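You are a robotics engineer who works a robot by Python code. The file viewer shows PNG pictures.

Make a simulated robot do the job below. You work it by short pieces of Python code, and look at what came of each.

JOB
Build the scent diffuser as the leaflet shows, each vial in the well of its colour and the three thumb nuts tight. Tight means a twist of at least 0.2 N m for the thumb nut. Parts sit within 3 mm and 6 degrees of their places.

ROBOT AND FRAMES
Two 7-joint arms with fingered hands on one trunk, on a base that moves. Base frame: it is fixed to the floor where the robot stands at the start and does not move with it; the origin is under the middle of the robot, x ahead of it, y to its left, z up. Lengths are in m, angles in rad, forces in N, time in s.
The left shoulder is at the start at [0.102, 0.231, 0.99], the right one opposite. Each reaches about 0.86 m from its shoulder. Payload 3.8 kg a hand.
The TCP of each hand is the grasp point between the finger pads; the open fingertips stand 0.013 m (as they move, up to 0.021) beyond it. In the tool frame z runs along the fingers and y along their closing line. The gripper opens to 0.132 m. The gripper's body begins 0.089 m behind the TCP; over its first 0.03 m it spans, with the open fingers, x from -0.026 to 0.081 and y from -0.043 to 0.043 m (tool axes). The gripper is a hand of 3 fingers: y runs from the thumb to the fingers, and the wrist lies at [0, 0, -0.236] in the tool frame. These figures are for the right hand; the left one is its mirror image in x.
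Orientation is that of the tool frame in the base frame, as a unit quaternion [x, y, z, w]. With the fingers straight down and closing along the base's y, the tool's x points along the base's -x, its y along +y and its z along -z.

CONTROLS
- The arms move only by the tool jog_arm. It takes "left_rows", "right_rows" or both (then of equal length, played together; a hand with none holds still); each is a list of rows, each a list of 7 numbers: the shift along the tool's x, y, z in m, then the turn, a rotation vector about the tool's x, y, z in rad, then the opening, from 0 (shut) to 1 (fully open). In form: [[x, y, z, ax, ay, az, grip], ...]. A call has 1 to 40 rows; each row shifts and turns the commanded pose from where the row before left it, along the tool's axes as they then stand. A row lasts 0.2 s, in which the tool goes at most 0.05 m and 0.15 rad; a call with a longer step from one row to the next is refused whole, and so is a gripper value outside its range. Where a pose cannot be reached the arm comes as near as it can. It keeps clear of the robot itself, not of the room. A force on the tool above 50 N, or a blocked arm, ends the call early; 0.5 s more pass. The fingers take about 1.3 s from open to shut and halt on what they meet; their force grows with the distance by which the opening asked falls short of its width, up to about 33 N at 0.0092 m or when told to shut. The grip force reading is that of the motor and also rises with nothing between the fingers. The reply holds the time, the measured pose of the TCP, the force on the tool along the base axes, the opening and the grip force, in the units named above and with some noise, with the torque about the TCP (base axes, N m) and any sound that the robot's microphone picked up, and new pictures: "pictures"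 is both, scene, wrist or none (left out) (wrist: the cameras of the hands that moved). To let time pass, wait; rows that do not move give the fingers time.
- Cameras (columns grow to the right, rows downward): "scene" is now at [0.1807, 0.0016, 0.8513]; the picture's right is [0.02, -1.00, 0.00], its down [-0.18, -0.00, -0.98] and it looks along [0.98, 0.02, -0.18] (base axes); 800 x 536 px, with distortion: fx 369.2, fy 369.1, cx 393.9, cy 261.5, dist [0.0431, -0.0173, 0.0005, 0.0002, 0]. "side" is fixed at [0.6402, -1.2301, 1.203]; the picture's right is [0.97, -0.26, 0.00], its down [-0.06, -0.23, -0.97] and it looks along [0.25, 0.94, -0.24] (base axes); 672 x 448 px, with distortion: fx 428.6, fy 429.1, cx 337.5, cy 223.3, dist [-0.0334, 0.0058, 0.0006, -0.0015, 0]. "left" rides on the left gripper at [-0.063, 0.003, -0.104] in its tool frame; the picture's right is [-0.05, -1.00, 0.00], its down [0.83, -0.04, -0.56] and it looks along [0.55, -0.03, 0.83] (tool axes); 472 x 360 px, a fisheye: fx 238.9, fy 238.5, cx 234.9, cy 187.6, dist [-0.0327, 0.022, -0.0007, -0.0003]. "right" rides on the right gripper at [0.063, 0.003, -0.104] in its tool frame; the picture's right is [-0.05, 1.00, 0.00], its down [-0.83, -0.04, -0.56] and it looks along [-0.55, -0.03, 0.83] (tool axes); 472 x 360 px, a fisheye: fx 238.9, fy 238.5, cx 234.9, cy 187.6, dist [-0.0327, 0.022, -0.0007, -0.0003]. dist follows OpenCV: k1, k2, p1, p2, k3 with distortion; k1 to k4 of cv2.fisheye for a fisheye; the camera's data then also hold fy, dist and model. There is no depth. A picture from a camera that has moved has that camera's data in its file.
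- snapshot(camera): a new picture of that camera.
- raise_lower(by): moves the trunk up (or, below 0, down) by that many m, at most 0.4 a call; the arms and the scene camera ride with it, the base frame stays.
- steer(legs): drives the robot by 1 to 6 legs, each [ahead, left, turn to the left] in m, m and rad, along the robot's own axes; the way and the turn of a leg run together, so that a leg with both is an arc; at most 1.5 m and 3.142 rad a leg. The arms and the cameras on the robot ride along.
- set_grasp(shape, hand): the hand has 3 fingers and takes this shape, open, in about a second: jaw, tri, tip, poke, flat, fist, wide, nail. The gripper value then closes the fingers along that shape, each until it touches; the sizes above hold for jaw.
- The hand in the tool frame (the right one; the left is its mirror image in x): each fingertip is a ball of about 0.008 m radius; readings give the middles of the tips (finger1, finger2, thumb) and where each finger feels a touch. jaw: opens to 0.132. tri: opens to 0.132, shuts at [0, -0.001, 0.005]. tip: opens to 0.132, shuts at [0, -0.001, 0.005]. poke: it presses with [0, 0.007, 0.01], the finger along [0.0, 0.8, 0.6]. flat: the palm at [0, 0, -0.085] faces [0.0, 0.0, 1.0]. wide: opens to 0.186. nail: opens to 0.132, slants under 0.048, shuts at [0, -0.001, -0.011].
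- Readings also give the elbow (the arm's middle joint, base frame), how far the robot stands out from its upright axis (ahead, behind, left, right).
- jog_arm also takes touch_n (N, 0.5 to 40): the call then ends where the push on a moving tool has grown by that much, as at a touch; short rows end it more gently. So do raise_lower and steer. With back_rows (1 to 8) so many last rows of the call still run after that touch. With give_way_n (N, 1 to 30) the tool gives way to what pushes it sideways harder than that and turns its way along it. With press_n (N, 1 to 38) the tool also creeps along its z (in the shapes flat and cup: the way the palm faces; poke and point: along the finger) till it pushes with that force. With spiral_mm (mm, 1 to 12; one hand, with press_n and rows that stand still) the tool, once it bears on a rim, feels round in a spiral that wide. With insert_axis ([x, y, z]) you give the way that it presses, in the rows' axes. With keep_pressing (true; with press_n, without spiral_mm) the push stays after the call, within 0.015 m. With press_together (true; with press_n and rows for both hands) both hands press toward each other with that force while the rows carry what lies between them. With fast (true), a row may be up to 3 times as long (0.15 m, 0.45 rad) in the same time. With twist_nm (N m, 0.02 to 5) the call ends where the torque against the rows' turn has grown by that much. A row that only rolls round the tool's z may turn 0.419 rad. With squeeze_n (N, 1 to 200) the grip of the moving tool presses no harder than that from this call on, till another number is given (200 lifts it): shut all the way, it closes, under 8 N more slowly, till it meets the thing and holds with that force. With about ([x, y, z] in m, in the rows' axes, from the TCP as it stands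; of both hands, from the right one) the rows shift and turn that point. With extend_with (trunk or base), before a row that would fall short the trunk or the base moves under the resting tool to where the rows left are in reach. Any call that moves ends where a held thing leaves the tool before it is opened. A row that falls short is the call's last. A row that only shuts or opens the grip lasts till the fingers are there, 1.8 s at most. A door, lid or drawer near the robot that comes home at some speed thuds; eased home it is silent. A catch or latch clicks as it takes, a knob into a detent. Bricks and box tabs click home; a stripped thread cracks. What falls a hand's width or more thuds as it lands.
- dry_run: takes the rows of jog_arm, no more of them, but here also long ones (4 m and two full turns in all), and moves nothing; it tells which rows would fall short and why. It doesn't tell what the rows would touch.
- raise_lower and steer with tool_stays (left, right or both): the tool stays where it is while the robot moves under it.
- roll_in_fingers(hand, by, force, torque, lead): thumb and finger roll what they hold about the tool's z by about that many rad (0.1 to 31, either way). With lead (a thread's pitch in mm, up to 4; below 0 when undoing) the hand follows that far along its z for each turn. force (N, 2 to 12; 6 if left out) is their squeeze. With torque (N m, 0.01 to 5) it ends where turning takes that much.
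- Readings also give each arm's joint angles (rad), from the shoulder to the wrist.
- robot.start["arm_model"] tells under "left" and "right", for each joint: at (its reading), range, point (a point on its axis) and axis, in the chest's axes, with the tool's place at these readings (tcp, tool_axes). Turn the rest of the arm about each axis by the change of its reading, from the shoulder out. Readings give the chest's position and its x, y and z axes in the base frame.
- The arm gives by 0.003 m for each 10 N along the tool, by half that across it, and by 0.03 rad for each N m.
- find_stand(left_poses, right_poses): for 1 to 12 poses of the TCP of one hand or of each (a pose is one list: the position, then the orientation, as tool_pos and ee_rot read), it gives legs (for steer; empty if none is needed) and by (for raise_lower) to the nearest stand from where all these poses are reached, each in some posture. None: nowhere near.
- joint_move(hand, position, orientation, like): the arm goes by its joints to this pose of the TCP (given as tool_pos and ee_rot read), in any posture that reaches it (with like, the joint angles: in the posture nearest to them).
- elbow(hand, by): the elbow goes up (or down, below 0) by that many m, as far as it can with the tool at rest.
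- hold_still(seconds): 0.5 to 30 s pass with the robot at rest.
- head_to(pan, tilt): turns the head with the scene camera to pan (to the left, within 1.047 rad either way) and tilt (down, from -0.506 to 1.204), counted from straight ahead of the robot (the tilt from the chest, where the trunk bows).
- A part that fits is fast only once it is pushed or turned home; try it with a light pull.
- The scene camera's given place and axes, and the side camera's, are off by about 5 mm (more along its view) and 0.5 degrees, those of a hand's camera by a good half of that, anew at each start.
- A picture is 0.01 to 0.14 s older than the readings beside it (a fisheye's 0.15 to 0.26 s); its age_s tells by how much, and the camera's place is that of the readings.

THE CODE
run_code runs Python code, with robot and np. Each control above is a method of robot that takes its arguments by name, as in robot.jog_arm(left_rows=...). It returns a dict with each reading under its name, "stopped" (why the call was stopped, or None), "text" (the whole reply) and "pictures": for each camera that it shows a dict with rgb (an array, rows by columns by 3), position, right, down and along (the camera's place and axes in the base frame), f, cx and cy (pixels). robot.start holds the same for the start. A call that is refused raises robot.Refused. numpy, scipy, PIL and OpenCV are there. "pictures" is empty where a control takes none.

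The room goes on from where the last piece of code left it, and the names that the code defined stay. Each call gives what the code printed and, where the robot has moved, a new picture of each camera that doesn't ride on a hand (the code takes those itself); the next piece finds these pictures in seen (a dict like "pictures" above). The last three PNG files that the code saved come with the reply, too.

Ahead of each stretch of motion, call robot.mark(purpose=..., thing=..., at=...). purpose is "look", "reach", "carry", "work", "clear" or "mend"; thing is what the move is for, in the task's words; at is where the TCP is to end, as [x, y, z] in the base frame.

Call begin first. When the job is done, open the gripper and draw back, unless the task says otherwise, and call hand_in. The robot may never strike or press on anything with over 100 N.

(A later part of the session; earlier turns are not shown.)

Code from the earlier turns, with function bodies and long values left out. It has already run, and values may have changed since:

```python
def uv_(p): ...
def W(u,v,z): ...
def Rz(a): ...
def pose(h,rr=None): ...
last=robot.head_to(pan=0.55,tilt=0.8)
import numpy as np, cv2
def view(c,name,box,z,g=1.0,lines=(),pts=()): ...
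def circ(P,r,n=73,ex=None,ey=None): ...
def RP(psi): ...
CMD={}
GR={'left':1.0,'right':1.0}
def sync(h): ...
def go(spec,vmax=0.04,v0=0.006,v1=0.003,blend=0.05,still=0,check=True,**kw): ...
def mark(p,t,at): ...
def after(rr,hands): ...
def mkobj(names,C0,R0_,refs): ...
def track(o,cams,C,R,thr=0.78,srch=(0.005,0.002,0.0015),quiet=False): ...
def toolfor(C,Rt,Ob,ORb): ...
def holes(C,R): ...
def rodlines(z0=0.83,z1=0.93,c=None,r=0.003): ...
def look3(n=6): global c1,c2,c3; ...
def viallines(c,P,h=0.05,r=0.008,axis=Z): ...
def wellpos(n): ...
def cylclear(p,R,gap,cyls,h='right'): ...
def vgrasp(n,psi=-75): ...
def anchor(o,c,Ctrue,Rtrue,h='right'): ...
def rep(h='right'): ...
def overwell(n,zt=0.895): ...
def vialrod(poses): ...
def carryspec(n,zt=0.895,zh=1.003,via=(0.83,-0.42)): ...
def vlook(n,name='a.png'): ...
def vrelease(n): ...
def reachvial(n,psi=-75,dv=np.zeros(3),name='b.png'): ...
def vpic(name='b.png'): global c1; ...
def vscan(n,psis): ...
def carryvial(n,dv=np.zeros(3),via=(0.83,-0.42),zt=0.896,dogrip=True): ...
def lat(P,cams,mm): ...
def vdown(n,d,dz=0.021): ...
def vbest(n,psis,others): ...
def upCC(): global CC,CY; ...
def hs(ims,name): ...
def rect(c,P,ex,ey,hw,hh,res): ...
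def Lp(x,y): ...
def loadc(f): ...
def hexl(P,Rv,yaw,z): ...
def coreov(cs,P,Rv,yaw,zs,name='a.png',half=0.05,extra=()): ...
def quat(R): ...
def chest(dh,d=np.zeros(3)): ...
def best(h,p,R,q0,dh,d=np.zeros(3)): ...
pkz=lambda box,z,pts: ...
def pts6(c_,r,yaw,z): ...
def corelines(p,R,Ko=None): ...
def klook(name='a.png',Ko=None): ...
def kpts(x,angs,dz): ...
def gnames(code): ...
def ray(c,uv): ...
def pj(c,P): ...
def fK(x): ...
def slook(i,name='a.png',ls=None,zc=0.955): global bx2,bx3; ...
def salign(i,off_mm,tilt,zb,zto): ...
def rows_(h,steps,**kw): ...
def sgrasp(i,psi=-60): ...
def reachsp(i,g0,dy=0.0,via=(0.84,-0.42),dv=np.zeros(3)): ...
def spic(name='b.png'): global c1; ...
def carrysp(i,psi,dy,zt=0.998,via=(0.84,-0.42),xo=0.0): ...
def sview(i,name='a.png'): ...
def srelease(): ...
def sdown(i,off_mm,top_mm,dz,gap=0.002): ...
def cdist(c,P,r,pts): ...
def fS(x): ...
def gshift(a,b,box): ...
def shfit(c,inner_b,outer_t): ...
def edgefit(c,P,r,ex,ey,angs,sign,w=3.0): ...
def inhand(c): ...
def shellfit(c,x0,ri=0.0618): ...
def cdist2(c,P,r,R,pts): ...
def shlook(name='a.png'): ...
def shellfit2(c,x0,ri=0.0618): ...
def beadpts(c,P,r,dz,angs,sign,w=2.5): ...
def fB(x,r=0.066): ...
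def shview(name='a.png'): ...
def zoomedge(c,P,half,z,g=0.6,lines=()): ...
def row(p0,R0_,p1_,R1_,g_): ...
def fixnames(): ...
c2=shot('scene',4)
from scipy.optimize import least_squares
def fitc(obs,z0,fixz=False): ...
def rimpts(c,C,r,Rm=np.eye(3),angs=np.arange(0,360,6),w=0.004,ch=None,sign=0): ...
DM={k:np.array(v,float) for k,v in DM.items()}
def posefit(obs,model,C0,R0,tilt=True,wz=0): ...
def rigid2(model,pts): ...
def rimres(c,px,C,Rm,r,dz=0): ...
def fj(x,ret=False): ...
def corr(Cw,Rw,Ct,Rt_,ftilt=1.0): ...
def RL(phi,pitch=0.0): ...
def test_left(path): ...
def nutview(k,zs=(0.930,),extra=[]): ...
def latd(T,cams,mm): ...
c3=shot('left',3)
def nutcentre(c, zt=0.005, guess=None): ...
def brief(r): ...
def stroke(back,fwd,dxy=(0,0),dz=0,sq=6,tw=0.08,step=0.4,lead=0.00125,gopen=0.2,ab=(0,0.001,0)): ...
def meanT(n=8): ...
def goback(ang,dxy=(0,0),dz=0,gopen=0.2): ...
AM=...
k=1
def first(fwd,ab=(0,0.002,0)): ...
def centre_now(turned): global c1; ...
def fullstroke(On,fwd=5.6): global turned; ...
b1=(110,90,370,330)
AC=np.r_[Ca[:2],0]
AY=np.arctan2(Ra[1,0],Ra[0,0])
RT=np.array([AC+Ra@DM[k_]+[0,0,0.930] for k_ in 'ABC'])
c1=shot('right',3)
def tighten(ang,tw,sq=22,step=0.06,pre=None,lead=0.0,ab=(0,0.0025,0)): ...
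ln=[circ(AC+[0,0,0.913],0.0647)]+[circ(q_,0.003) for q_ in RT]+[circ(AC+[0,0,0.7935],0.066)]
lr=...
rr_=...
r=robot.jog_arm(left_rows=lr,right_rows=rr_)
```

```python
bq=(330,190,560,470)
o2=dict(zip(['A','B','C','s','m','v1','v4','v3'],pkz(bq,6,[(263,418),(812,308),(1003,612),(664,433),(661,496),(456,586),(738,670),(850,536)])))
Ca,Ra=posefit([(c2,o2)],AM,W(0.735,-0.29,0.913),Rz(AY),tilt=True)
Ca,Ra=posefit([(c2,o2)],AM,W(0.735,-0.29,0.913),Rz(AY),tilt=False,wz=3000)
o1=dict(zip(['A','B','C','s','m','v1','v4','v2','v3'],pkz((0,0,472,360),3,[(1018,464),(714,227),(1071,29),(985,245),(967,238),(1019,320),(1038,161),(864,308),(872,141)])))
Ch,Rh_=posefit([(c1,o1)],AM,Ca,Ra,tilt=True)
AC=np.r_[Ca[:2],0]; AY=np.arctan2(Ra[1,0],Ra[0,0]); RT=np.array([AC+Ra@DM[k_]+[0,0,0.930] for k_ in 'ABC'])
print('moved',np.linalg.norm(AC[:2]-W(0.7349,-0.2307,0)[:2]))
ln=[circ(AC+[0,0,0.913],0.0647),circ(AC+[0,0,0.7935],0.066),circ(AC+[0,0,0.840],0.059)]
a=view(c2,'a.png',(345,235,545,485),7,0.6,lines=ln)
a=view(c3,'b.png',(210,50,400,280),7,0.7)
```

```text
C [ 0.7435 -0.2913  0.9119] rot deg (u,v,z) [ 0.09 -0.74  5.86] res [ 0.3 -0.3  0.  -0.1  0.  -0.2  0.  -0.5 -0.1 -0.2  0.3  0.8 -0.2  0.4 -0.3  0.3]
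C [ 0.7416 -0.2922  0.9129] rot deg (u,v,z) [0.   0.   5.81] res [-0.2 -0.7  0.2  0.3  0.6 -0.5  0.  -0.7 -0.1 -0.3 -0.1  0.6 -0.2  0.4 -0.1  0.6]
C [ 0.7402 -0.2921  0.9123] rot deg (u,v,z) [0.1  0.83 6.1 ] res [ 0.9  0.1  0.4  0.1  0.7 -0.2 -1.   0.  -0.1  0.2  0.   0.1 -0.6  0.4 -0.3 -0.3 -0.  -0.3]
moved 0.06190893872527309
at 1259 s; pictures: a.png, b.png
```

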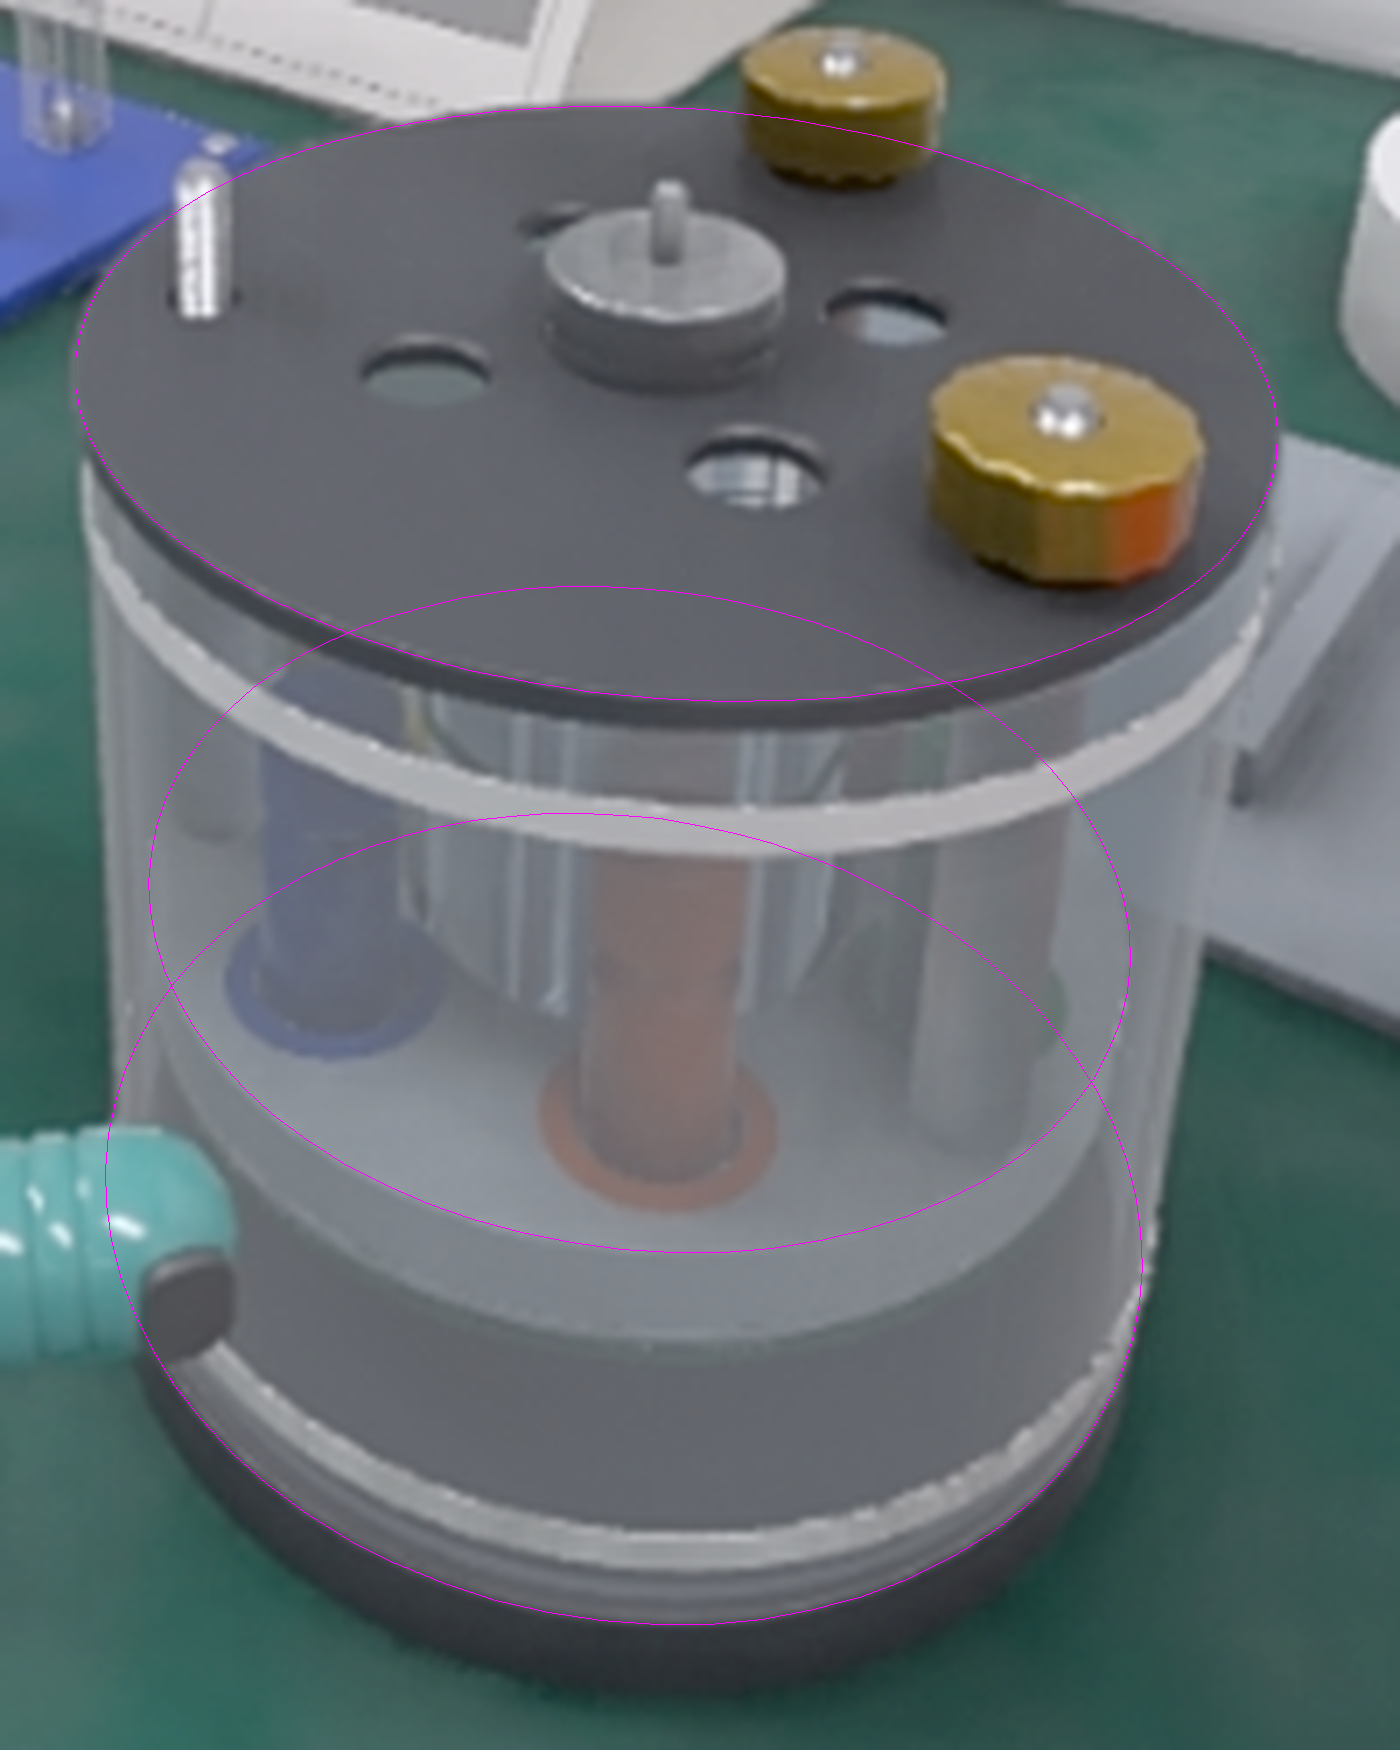

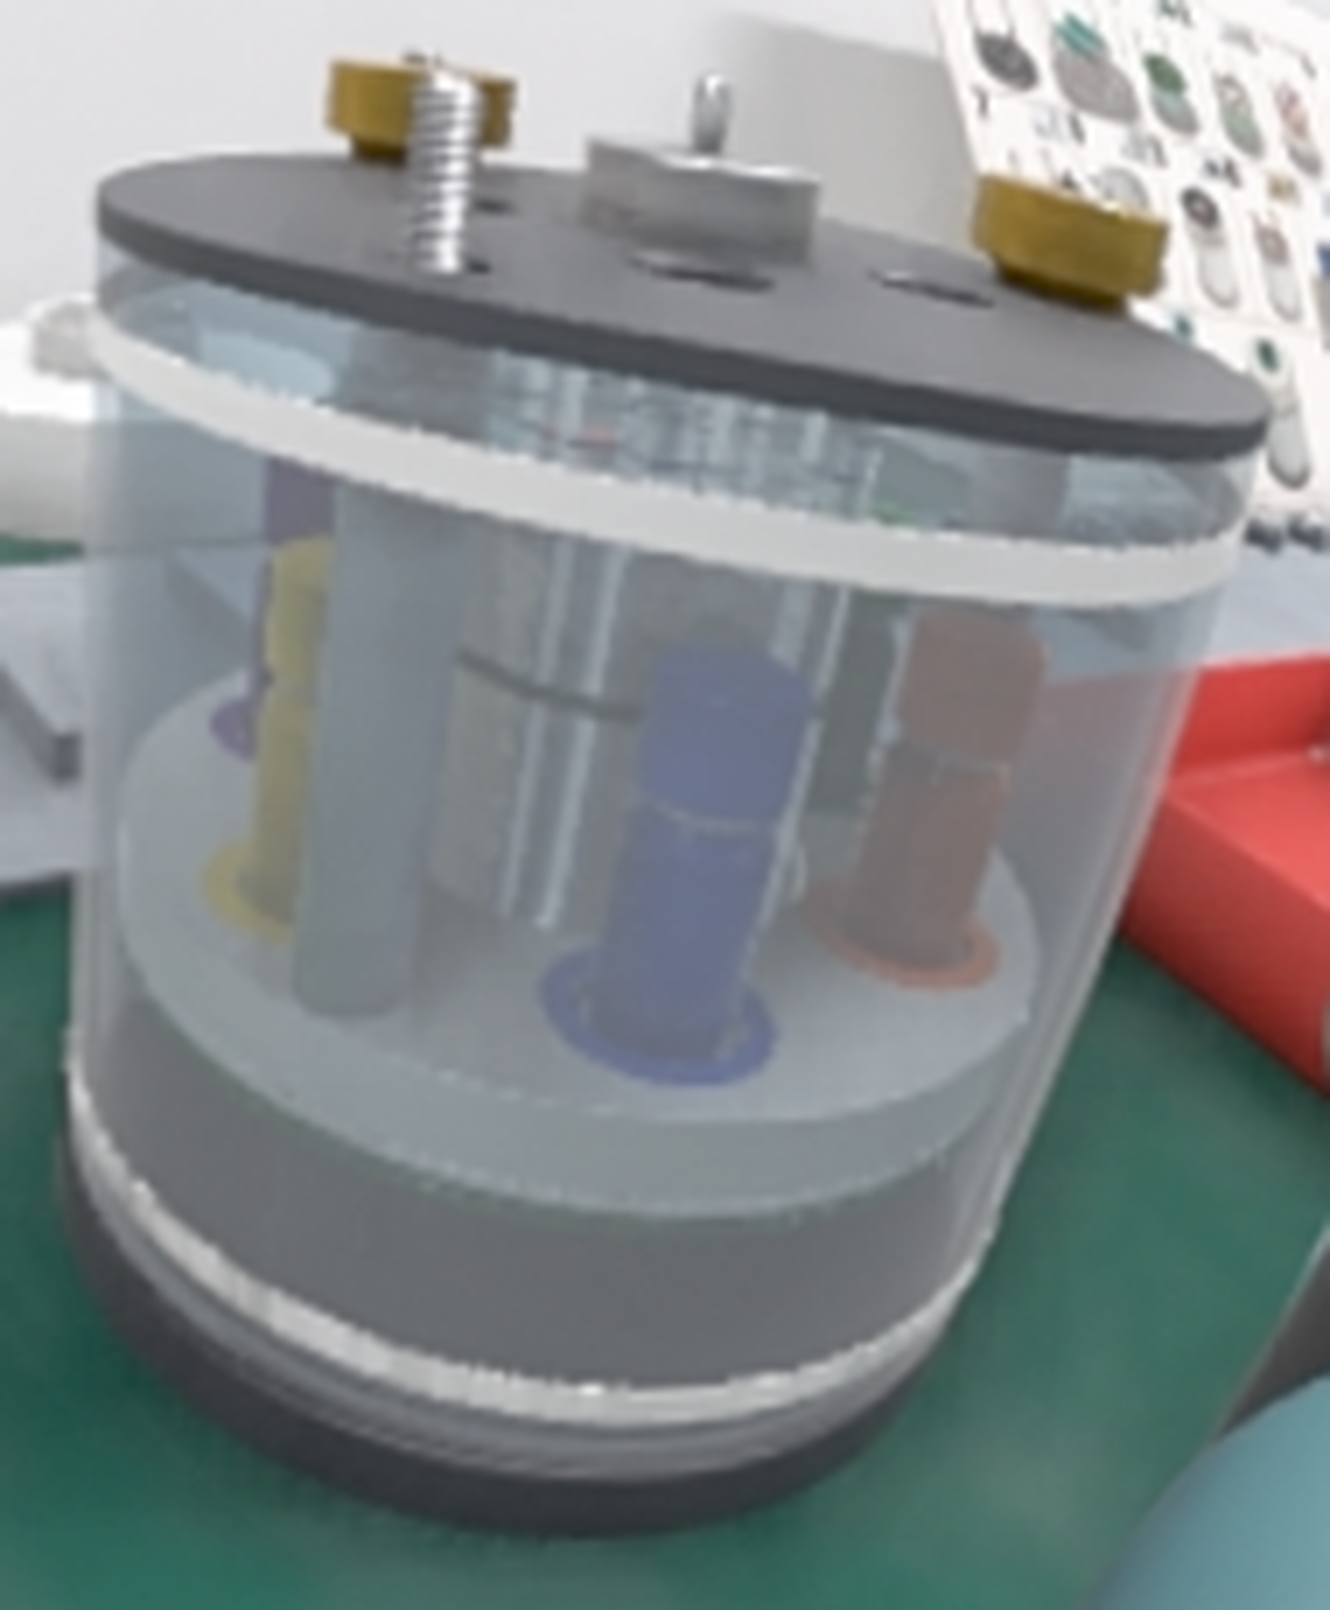

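```python
pl,Rl=pose('left'); p,R=pose('right')
# left camera's view of the assembly, for a direct offset
o3=dict(zip(['A','B','s'],pkz((210,50,400,280),7,[(450,78),(422,56),(713,76)])))
def f3(x): return np.concatenate([pj(c3,Ca+np.r_[x[:2],0]+Ra@AM[k_])[0]-q_ for k_,q_ in o3.items()])
s=least_squares(f3,[0,0],x_scale=[1e-3,1e-3]); print('left sees offset',uv_(np.r_[s.x,0]),s.fun.round(1))
Rh=RL(np.radians(-22))
lat_off=(np.r_[s.x,0]@Rh[:,1])*Rh[:,1]
ph=AC+lat_off+np.array([0,0,0.875])-0.008*Rh[:,2]+0.001*Rh[:,1]
k=1
Rr=RP(np.radians(75))
pr=RT[k]-Rr@np.array([0,0.002,0]); pr[2]=0.940
mark('mend','thumb nut',pr)
spec={'left':[(ph-0.035*Rh[:,2],Rh,1.0),(ph,Rh,0.88)],'right':[(pr+np.array([0,0,0.018]),Rr,0.21),(pr,Rr,0.21)]}
r=go(spec,vmax=0.02,v1=0.003,blend=0.02,still=2)
look3()
a=view(c3,'a.png',(0,0,472,360),3,0.7)
a=view(c1,'b.png',b1,7,0.7)
```

```text
left sees offset [ 0.0004 -0.0031  0.    ] [ 0.   0.8  0.3  0.  -0.6  1. ]
left uv [ 0.7348 -0.2908  0.8754] err mm [1.3 0.1 0.4] mrad [-2. -2. -4.] gap 0.1631 gf 0.1 F [-0.3  0.6  0.2] T [-0.    0.01  0.01] q [1.107, 1.04, -1.897, 2.073, 1.89, 1.115, 0.742]
right uv [ 0.796  -0.2881  0.94  ] err mm [ 0.8 -0.6  0. ] mrad [ 4. -5.  6.] gap 0.0276 gf 0.2 F [-0.5  0.6  0.4] T [-0.    0.02 -0.01] q [1.669, 0.264, -1.127, 1.154, 1.405, -1.66, -1.407]
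at 1262 s; pictures: scene, side, a.png, b.png
```

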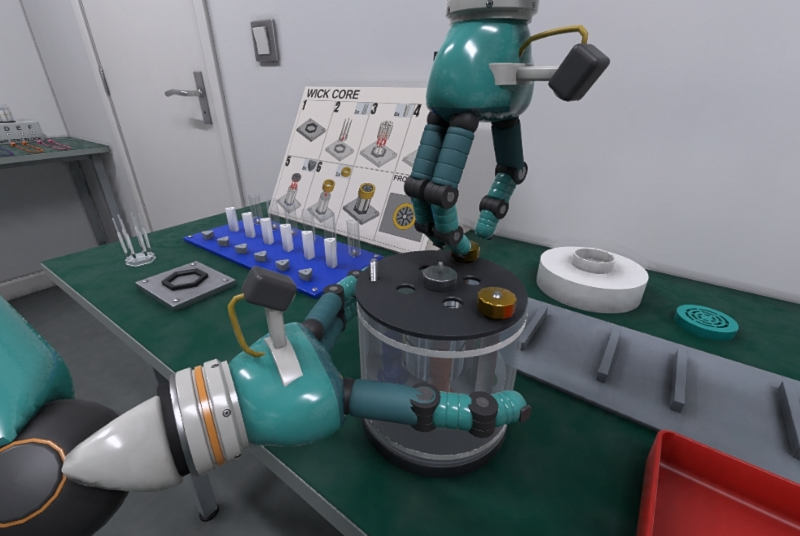

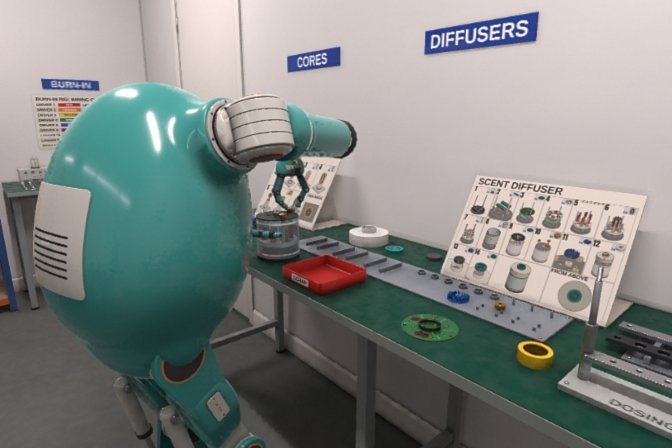

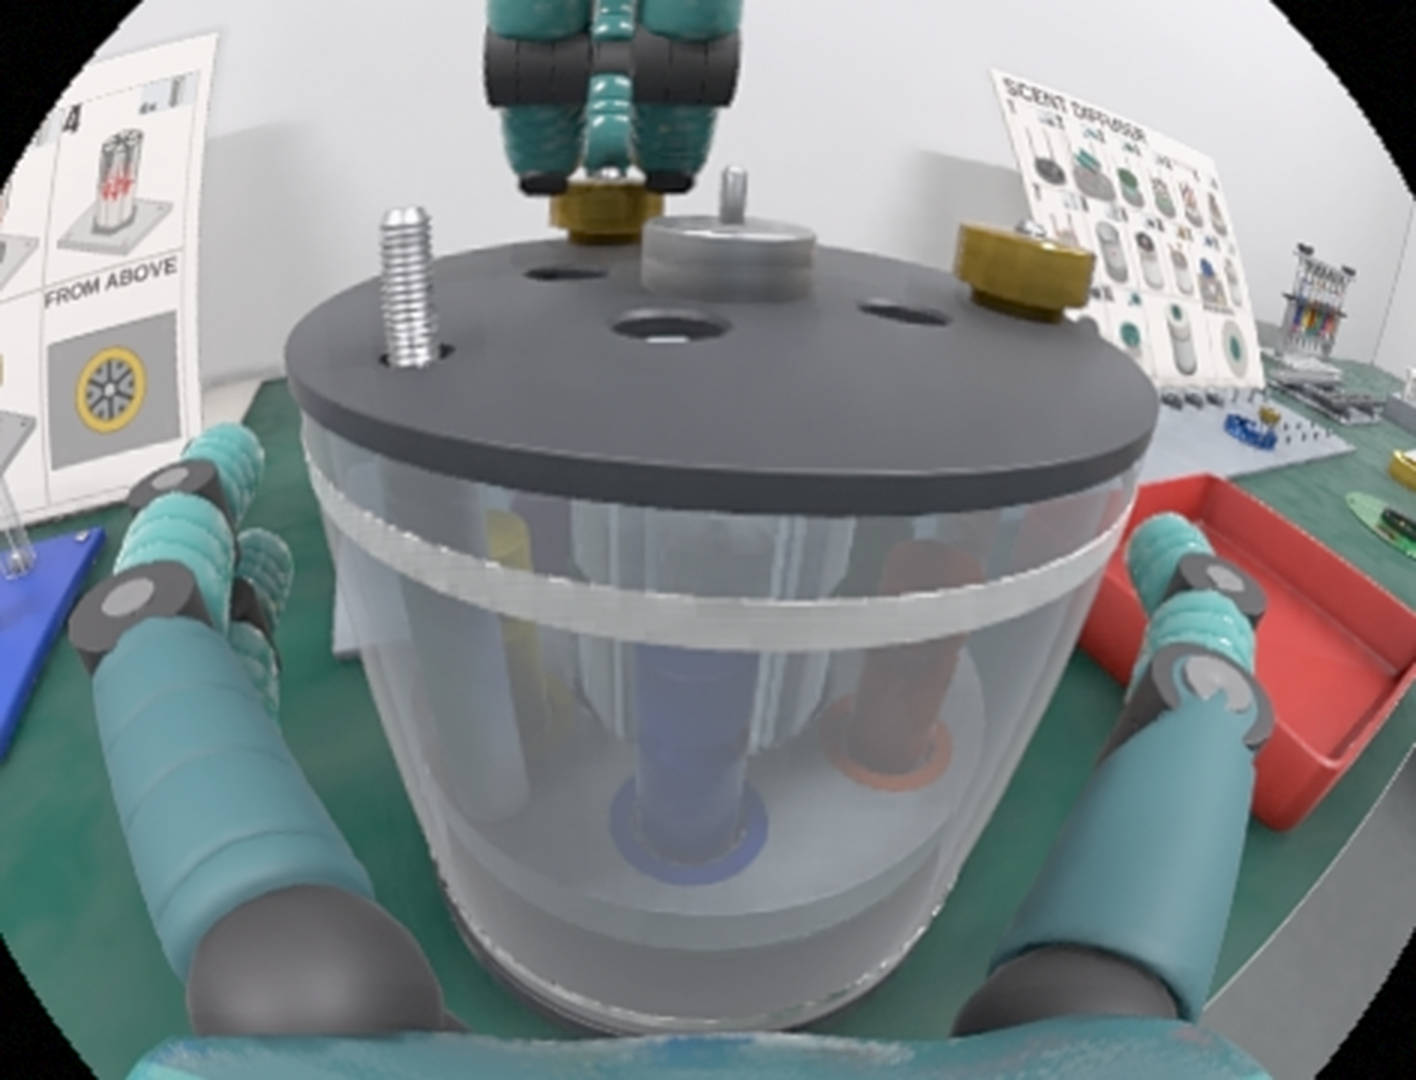

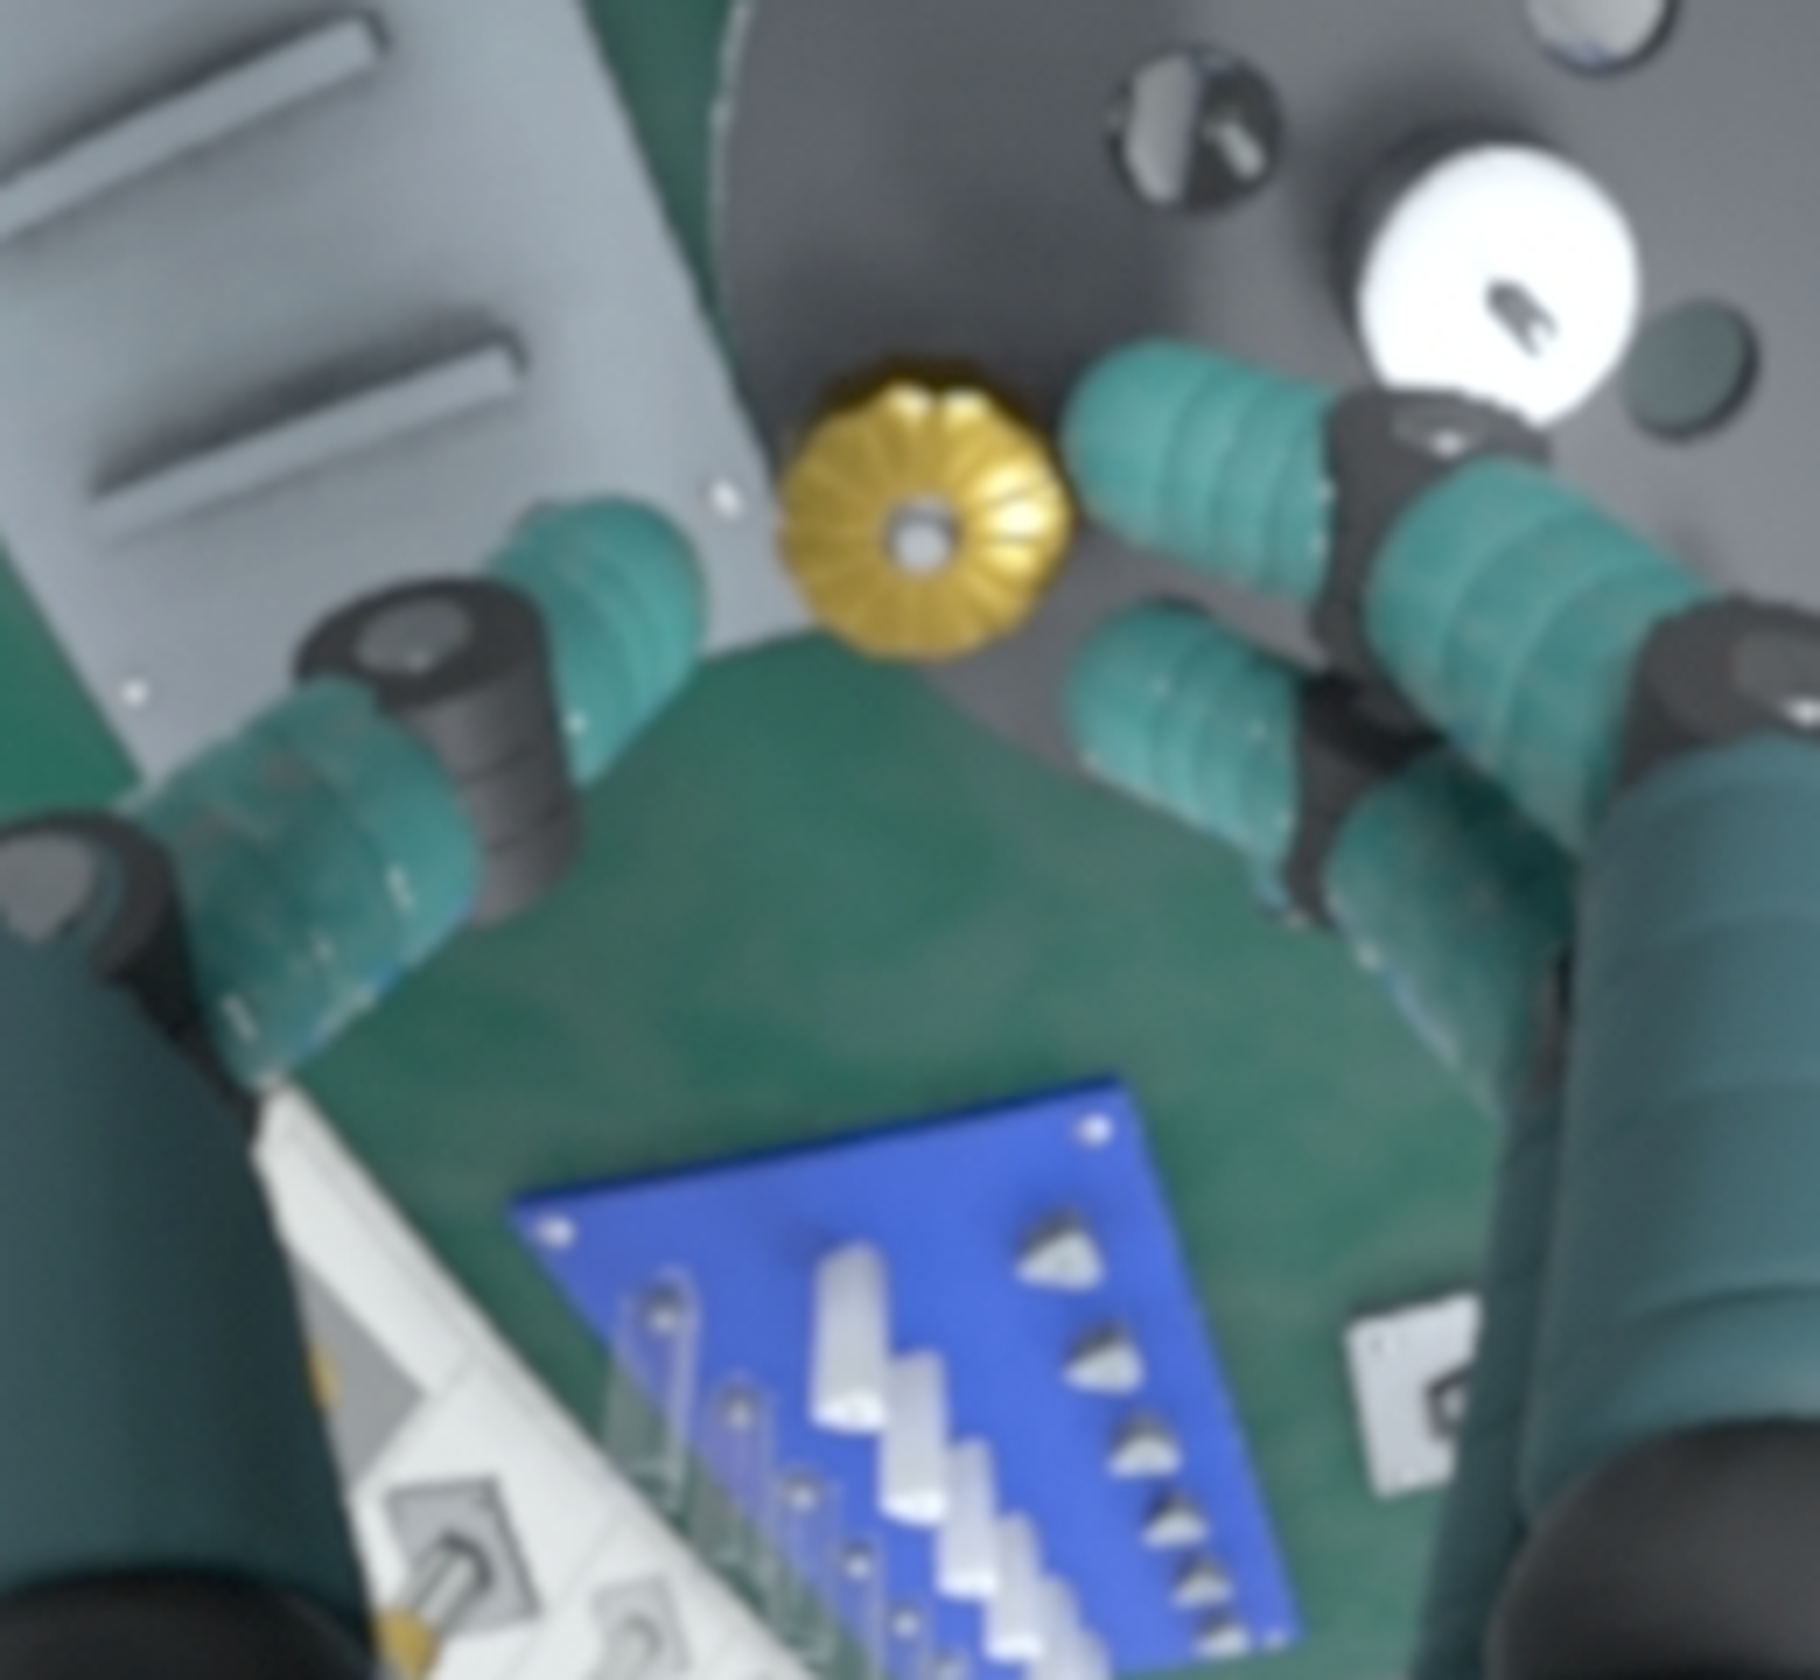

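```python
import inspect
look3()
print({k:last[k] for k in last if k.startswith('left') or k.startswith('right')})
print(GR, uv_(CMD['left'][0]), uv_(CMD['right'][0]), uv_(pose('left')[0]), uv_(pose('right')[0]))
view(c1,'a.png',(0,0,472,360),2.5,0.8)
view(c3,'b.png',(0,0,472,360),2.5,0.8)
view(c2,'c.png',(0,0,800,536),1.6,0.8)
```

```text
{'left_tool_pos': [0.7887, 0.0499, 0.8754], 'left_ee_rot': [-0.019, 0.706, 0.018, 0.708], 'left_force': [-0.5, 0.4, 0.2], 'left_mean force': [0.39, 0.16, -0.06], 'left_wrist_torque': [-0.01, 0.01, 0.01], 'left_finger_gap': 0.1631, 'left_finger_force': 0.1, 'left_shape': 'wide', 'left_fingertips': [[-0.0117, 0.0895, -0.0048], [0.0117, 0.0902, -0.0051], [-0.0003, -0.0903, -0.0053]], 'left_joint angles': [1.107, 1.04, -1.897, 2.073, 1.89, 1.115, 0.742], 'left_elbow': [0.4013, 0.2055, 1.0757], 'right_tool_pos': [0.8429, 0.0784, 0.94], 'right_ee_rot': [0.769, -0.639, -0.001, -0.003], 'right_force': [-0.7, 0.3, 0.4], 'right_mean force': [-0.1, 0.17, 0.14], 'right_wrist_torque': [-0.01, 0.02, -0.01], 'right_finger_gap': 0.0276, 'right_finger_force': 0.2, 'right_shape': 'tip', 'right_fingertips': [[0.0115, 0.0221, 0.005], [-0.0121, 0.0224, 0.0046], [-0.0001, -0.0232, 0.0038]], 'right_joint angles': [1.669, 0.264, -1.127, 1.154, 1.405, -1.66, -1.407], 'right_elbow': [0.9155, -0.2107, 1.1512], "left joints allow a turn about the tool's z of": [3.84, -2.269], "right joints allow a turn about the tool's z of": [4.538, -1.571]}
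{'left': 0.88, 'right': 0.21} [ 0.7335 -0.2909  0.875 ] [ 0.7952 -0.2875  0.94  ] [ 0.7348 -0.2908  0.8754] [ 0.796  -0.2881  0.94  ]
at 1262 s; pictures: a.png, b.png, c.png
```

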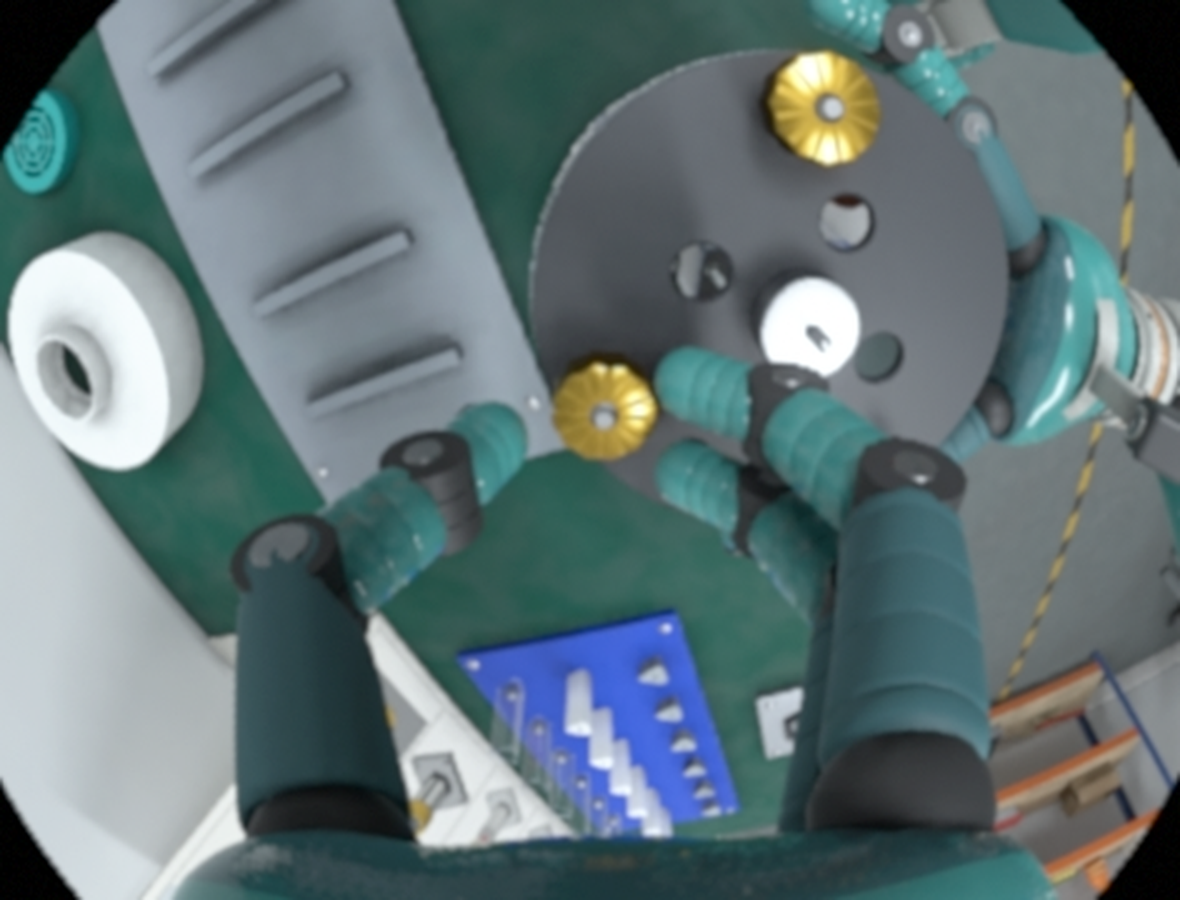

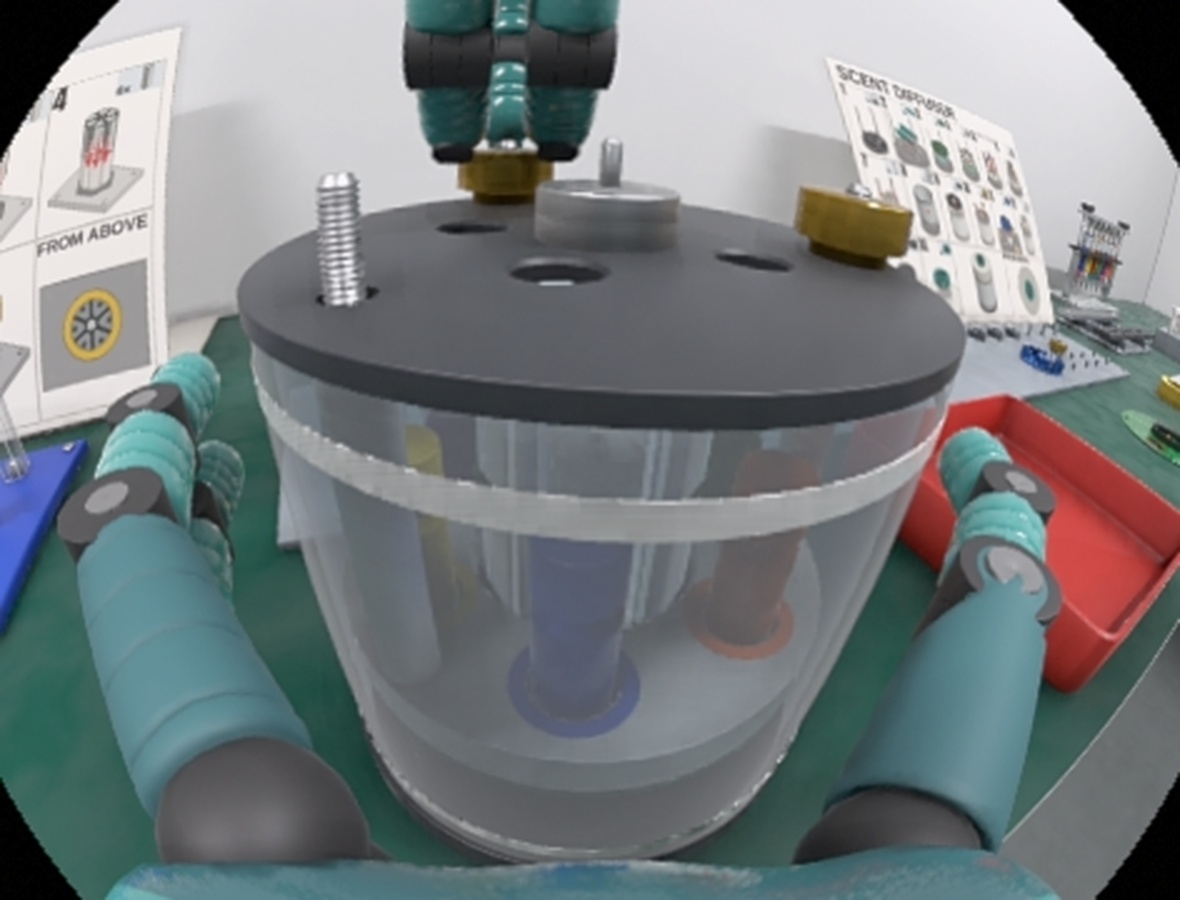

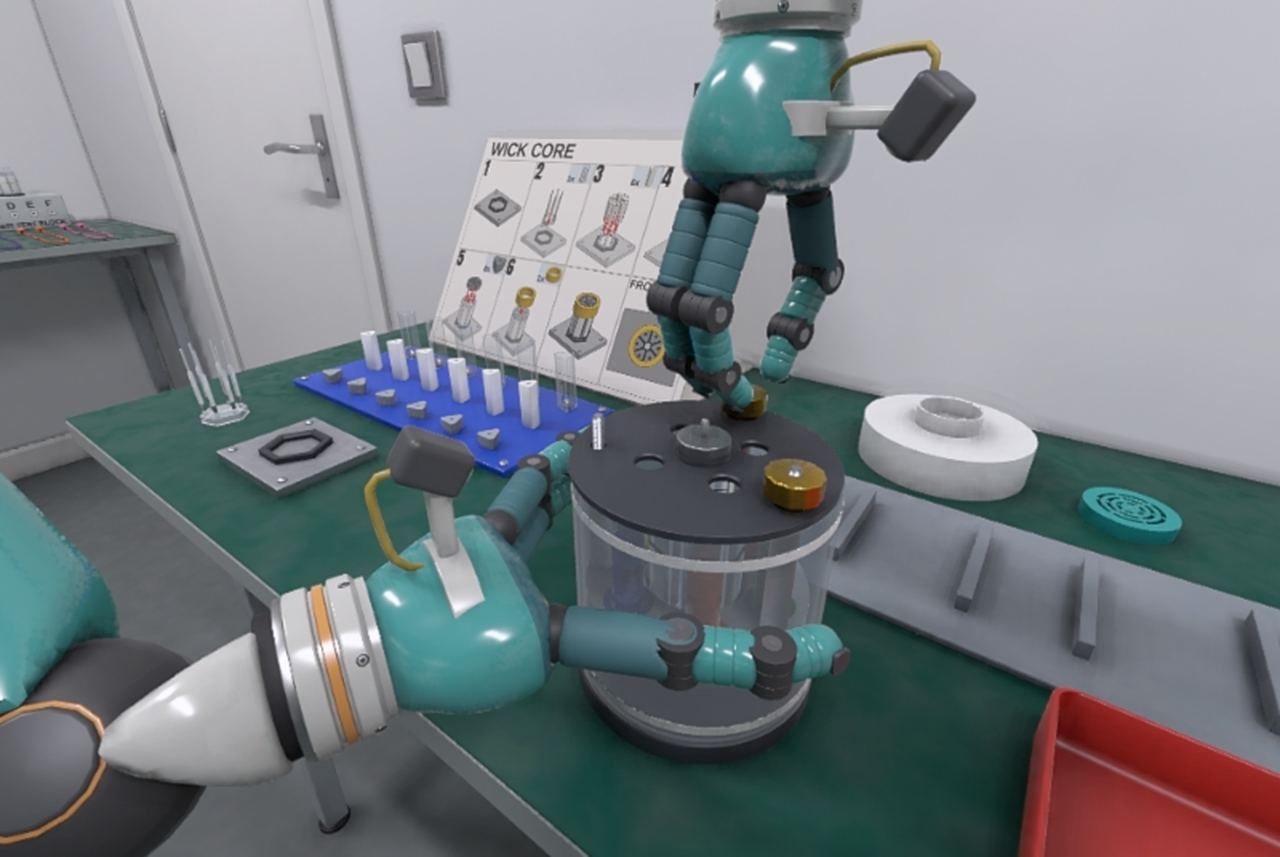

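```python
p,R=CMD['left']
pt=p+R@np.array([0,0,0.003])
mark('reach','diffuser shell (steady it)',pt)
r=rows_('left',[(R@np.array([0,0,0.002]),0.80),(R@np.array([0,0,0.001]),0.73),(np.zeros(3),0.665),(np.zeros(3),0.665),(np.zeros(3),0.665)],squeeze_n=16)
print(r['text'][:1500])
look3()
view(c1,'a.png',(110,0,472,330),3,0.8)
view(c3,'b.png',(0,0,472,360),2.5,0.8)
```

```text
left uv [ 0.7402 -0.293   0.8749] err mm [ 3.9 -1.  -0.1] mrad [ 0. -3. -9.] gap 0.123 gf 2.5 F [ 2.8 -1.9  0. ] T [ 0.06 -0.07 -0.12] q [1.129, 1.031, -1.913, 2.063, 1.897, 1.121, 0.749]
clock: 1264.4
left_tool_pos: [0.7945, 0.0502, 0.8749]
left_ee_rot: [-0.016, 0.706, 0.017, 0.708]
left_force: [3.3, -0.5, 0.0]
left_mean force: [-0.43, 0.11, -0.22]
left_wrist_torque: [0.09, -0.04, -0.12]
left_finger_gap: 0.123
left_finger_force: 2.5
left_shape: wide
left_fingertips: [[-0.0123, 0.0688, 0.0065], [0.0123, 0.0686, 0.0045], [0.0, -0.0702, 0.0045]]
left_joint angles: [1.129, 1.031, -1.913, 2.063, 1.897, 1.121, 0.749]
left_elbow: [0.4101, 0.2051, 1.0733]
right_tool_pos: [0.8433, 0.0784, 0.94]
right_ee_rot: [0.769, -0.639, -0.001, -0.003]
right_force: [0.2, 0.2, 0.6]
right_mean force: [0.09, -0.04, 0.31]
right_wrist_torque: [-0.02, -0.02, -0.01]
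right_finger_gap: 0.0276
right_finger_force: 0.1
right_shape: tip
right_fingertips: [[0.0115, 0.0221, 0.005], [-0.0121, 0.0224, 0.0046], [-0.0001, -0.0232, 0.0038]]
right_joint angles: [1.672, 0.265, -1.126, 1.157, 1.405, -1.662, -1.405]
right_elbow: [0.9177, -0.2119, 1.1526]
left joints allow a turn about the tool's z of: [4.014, -2.269]
trunk travel left (down, up): [-0.466, 0.015]
robot x, y, heading: [0.5254, -0.3049, 0.717]
stands out: [0.554, 0.28, 0.537, 0.307]
chest position: [0.5213, -0.3096, 1.1716]
chest axes: [[0.7396, 0.6441, -0.1954], [-0.6567, 0.7541, 0.0001], [0.1475, 0.1283, 0.9807]]
head pan, tilt: [0.368, 0.45]
at 1264 s; pictures: scene, side, a.png, b.png
```

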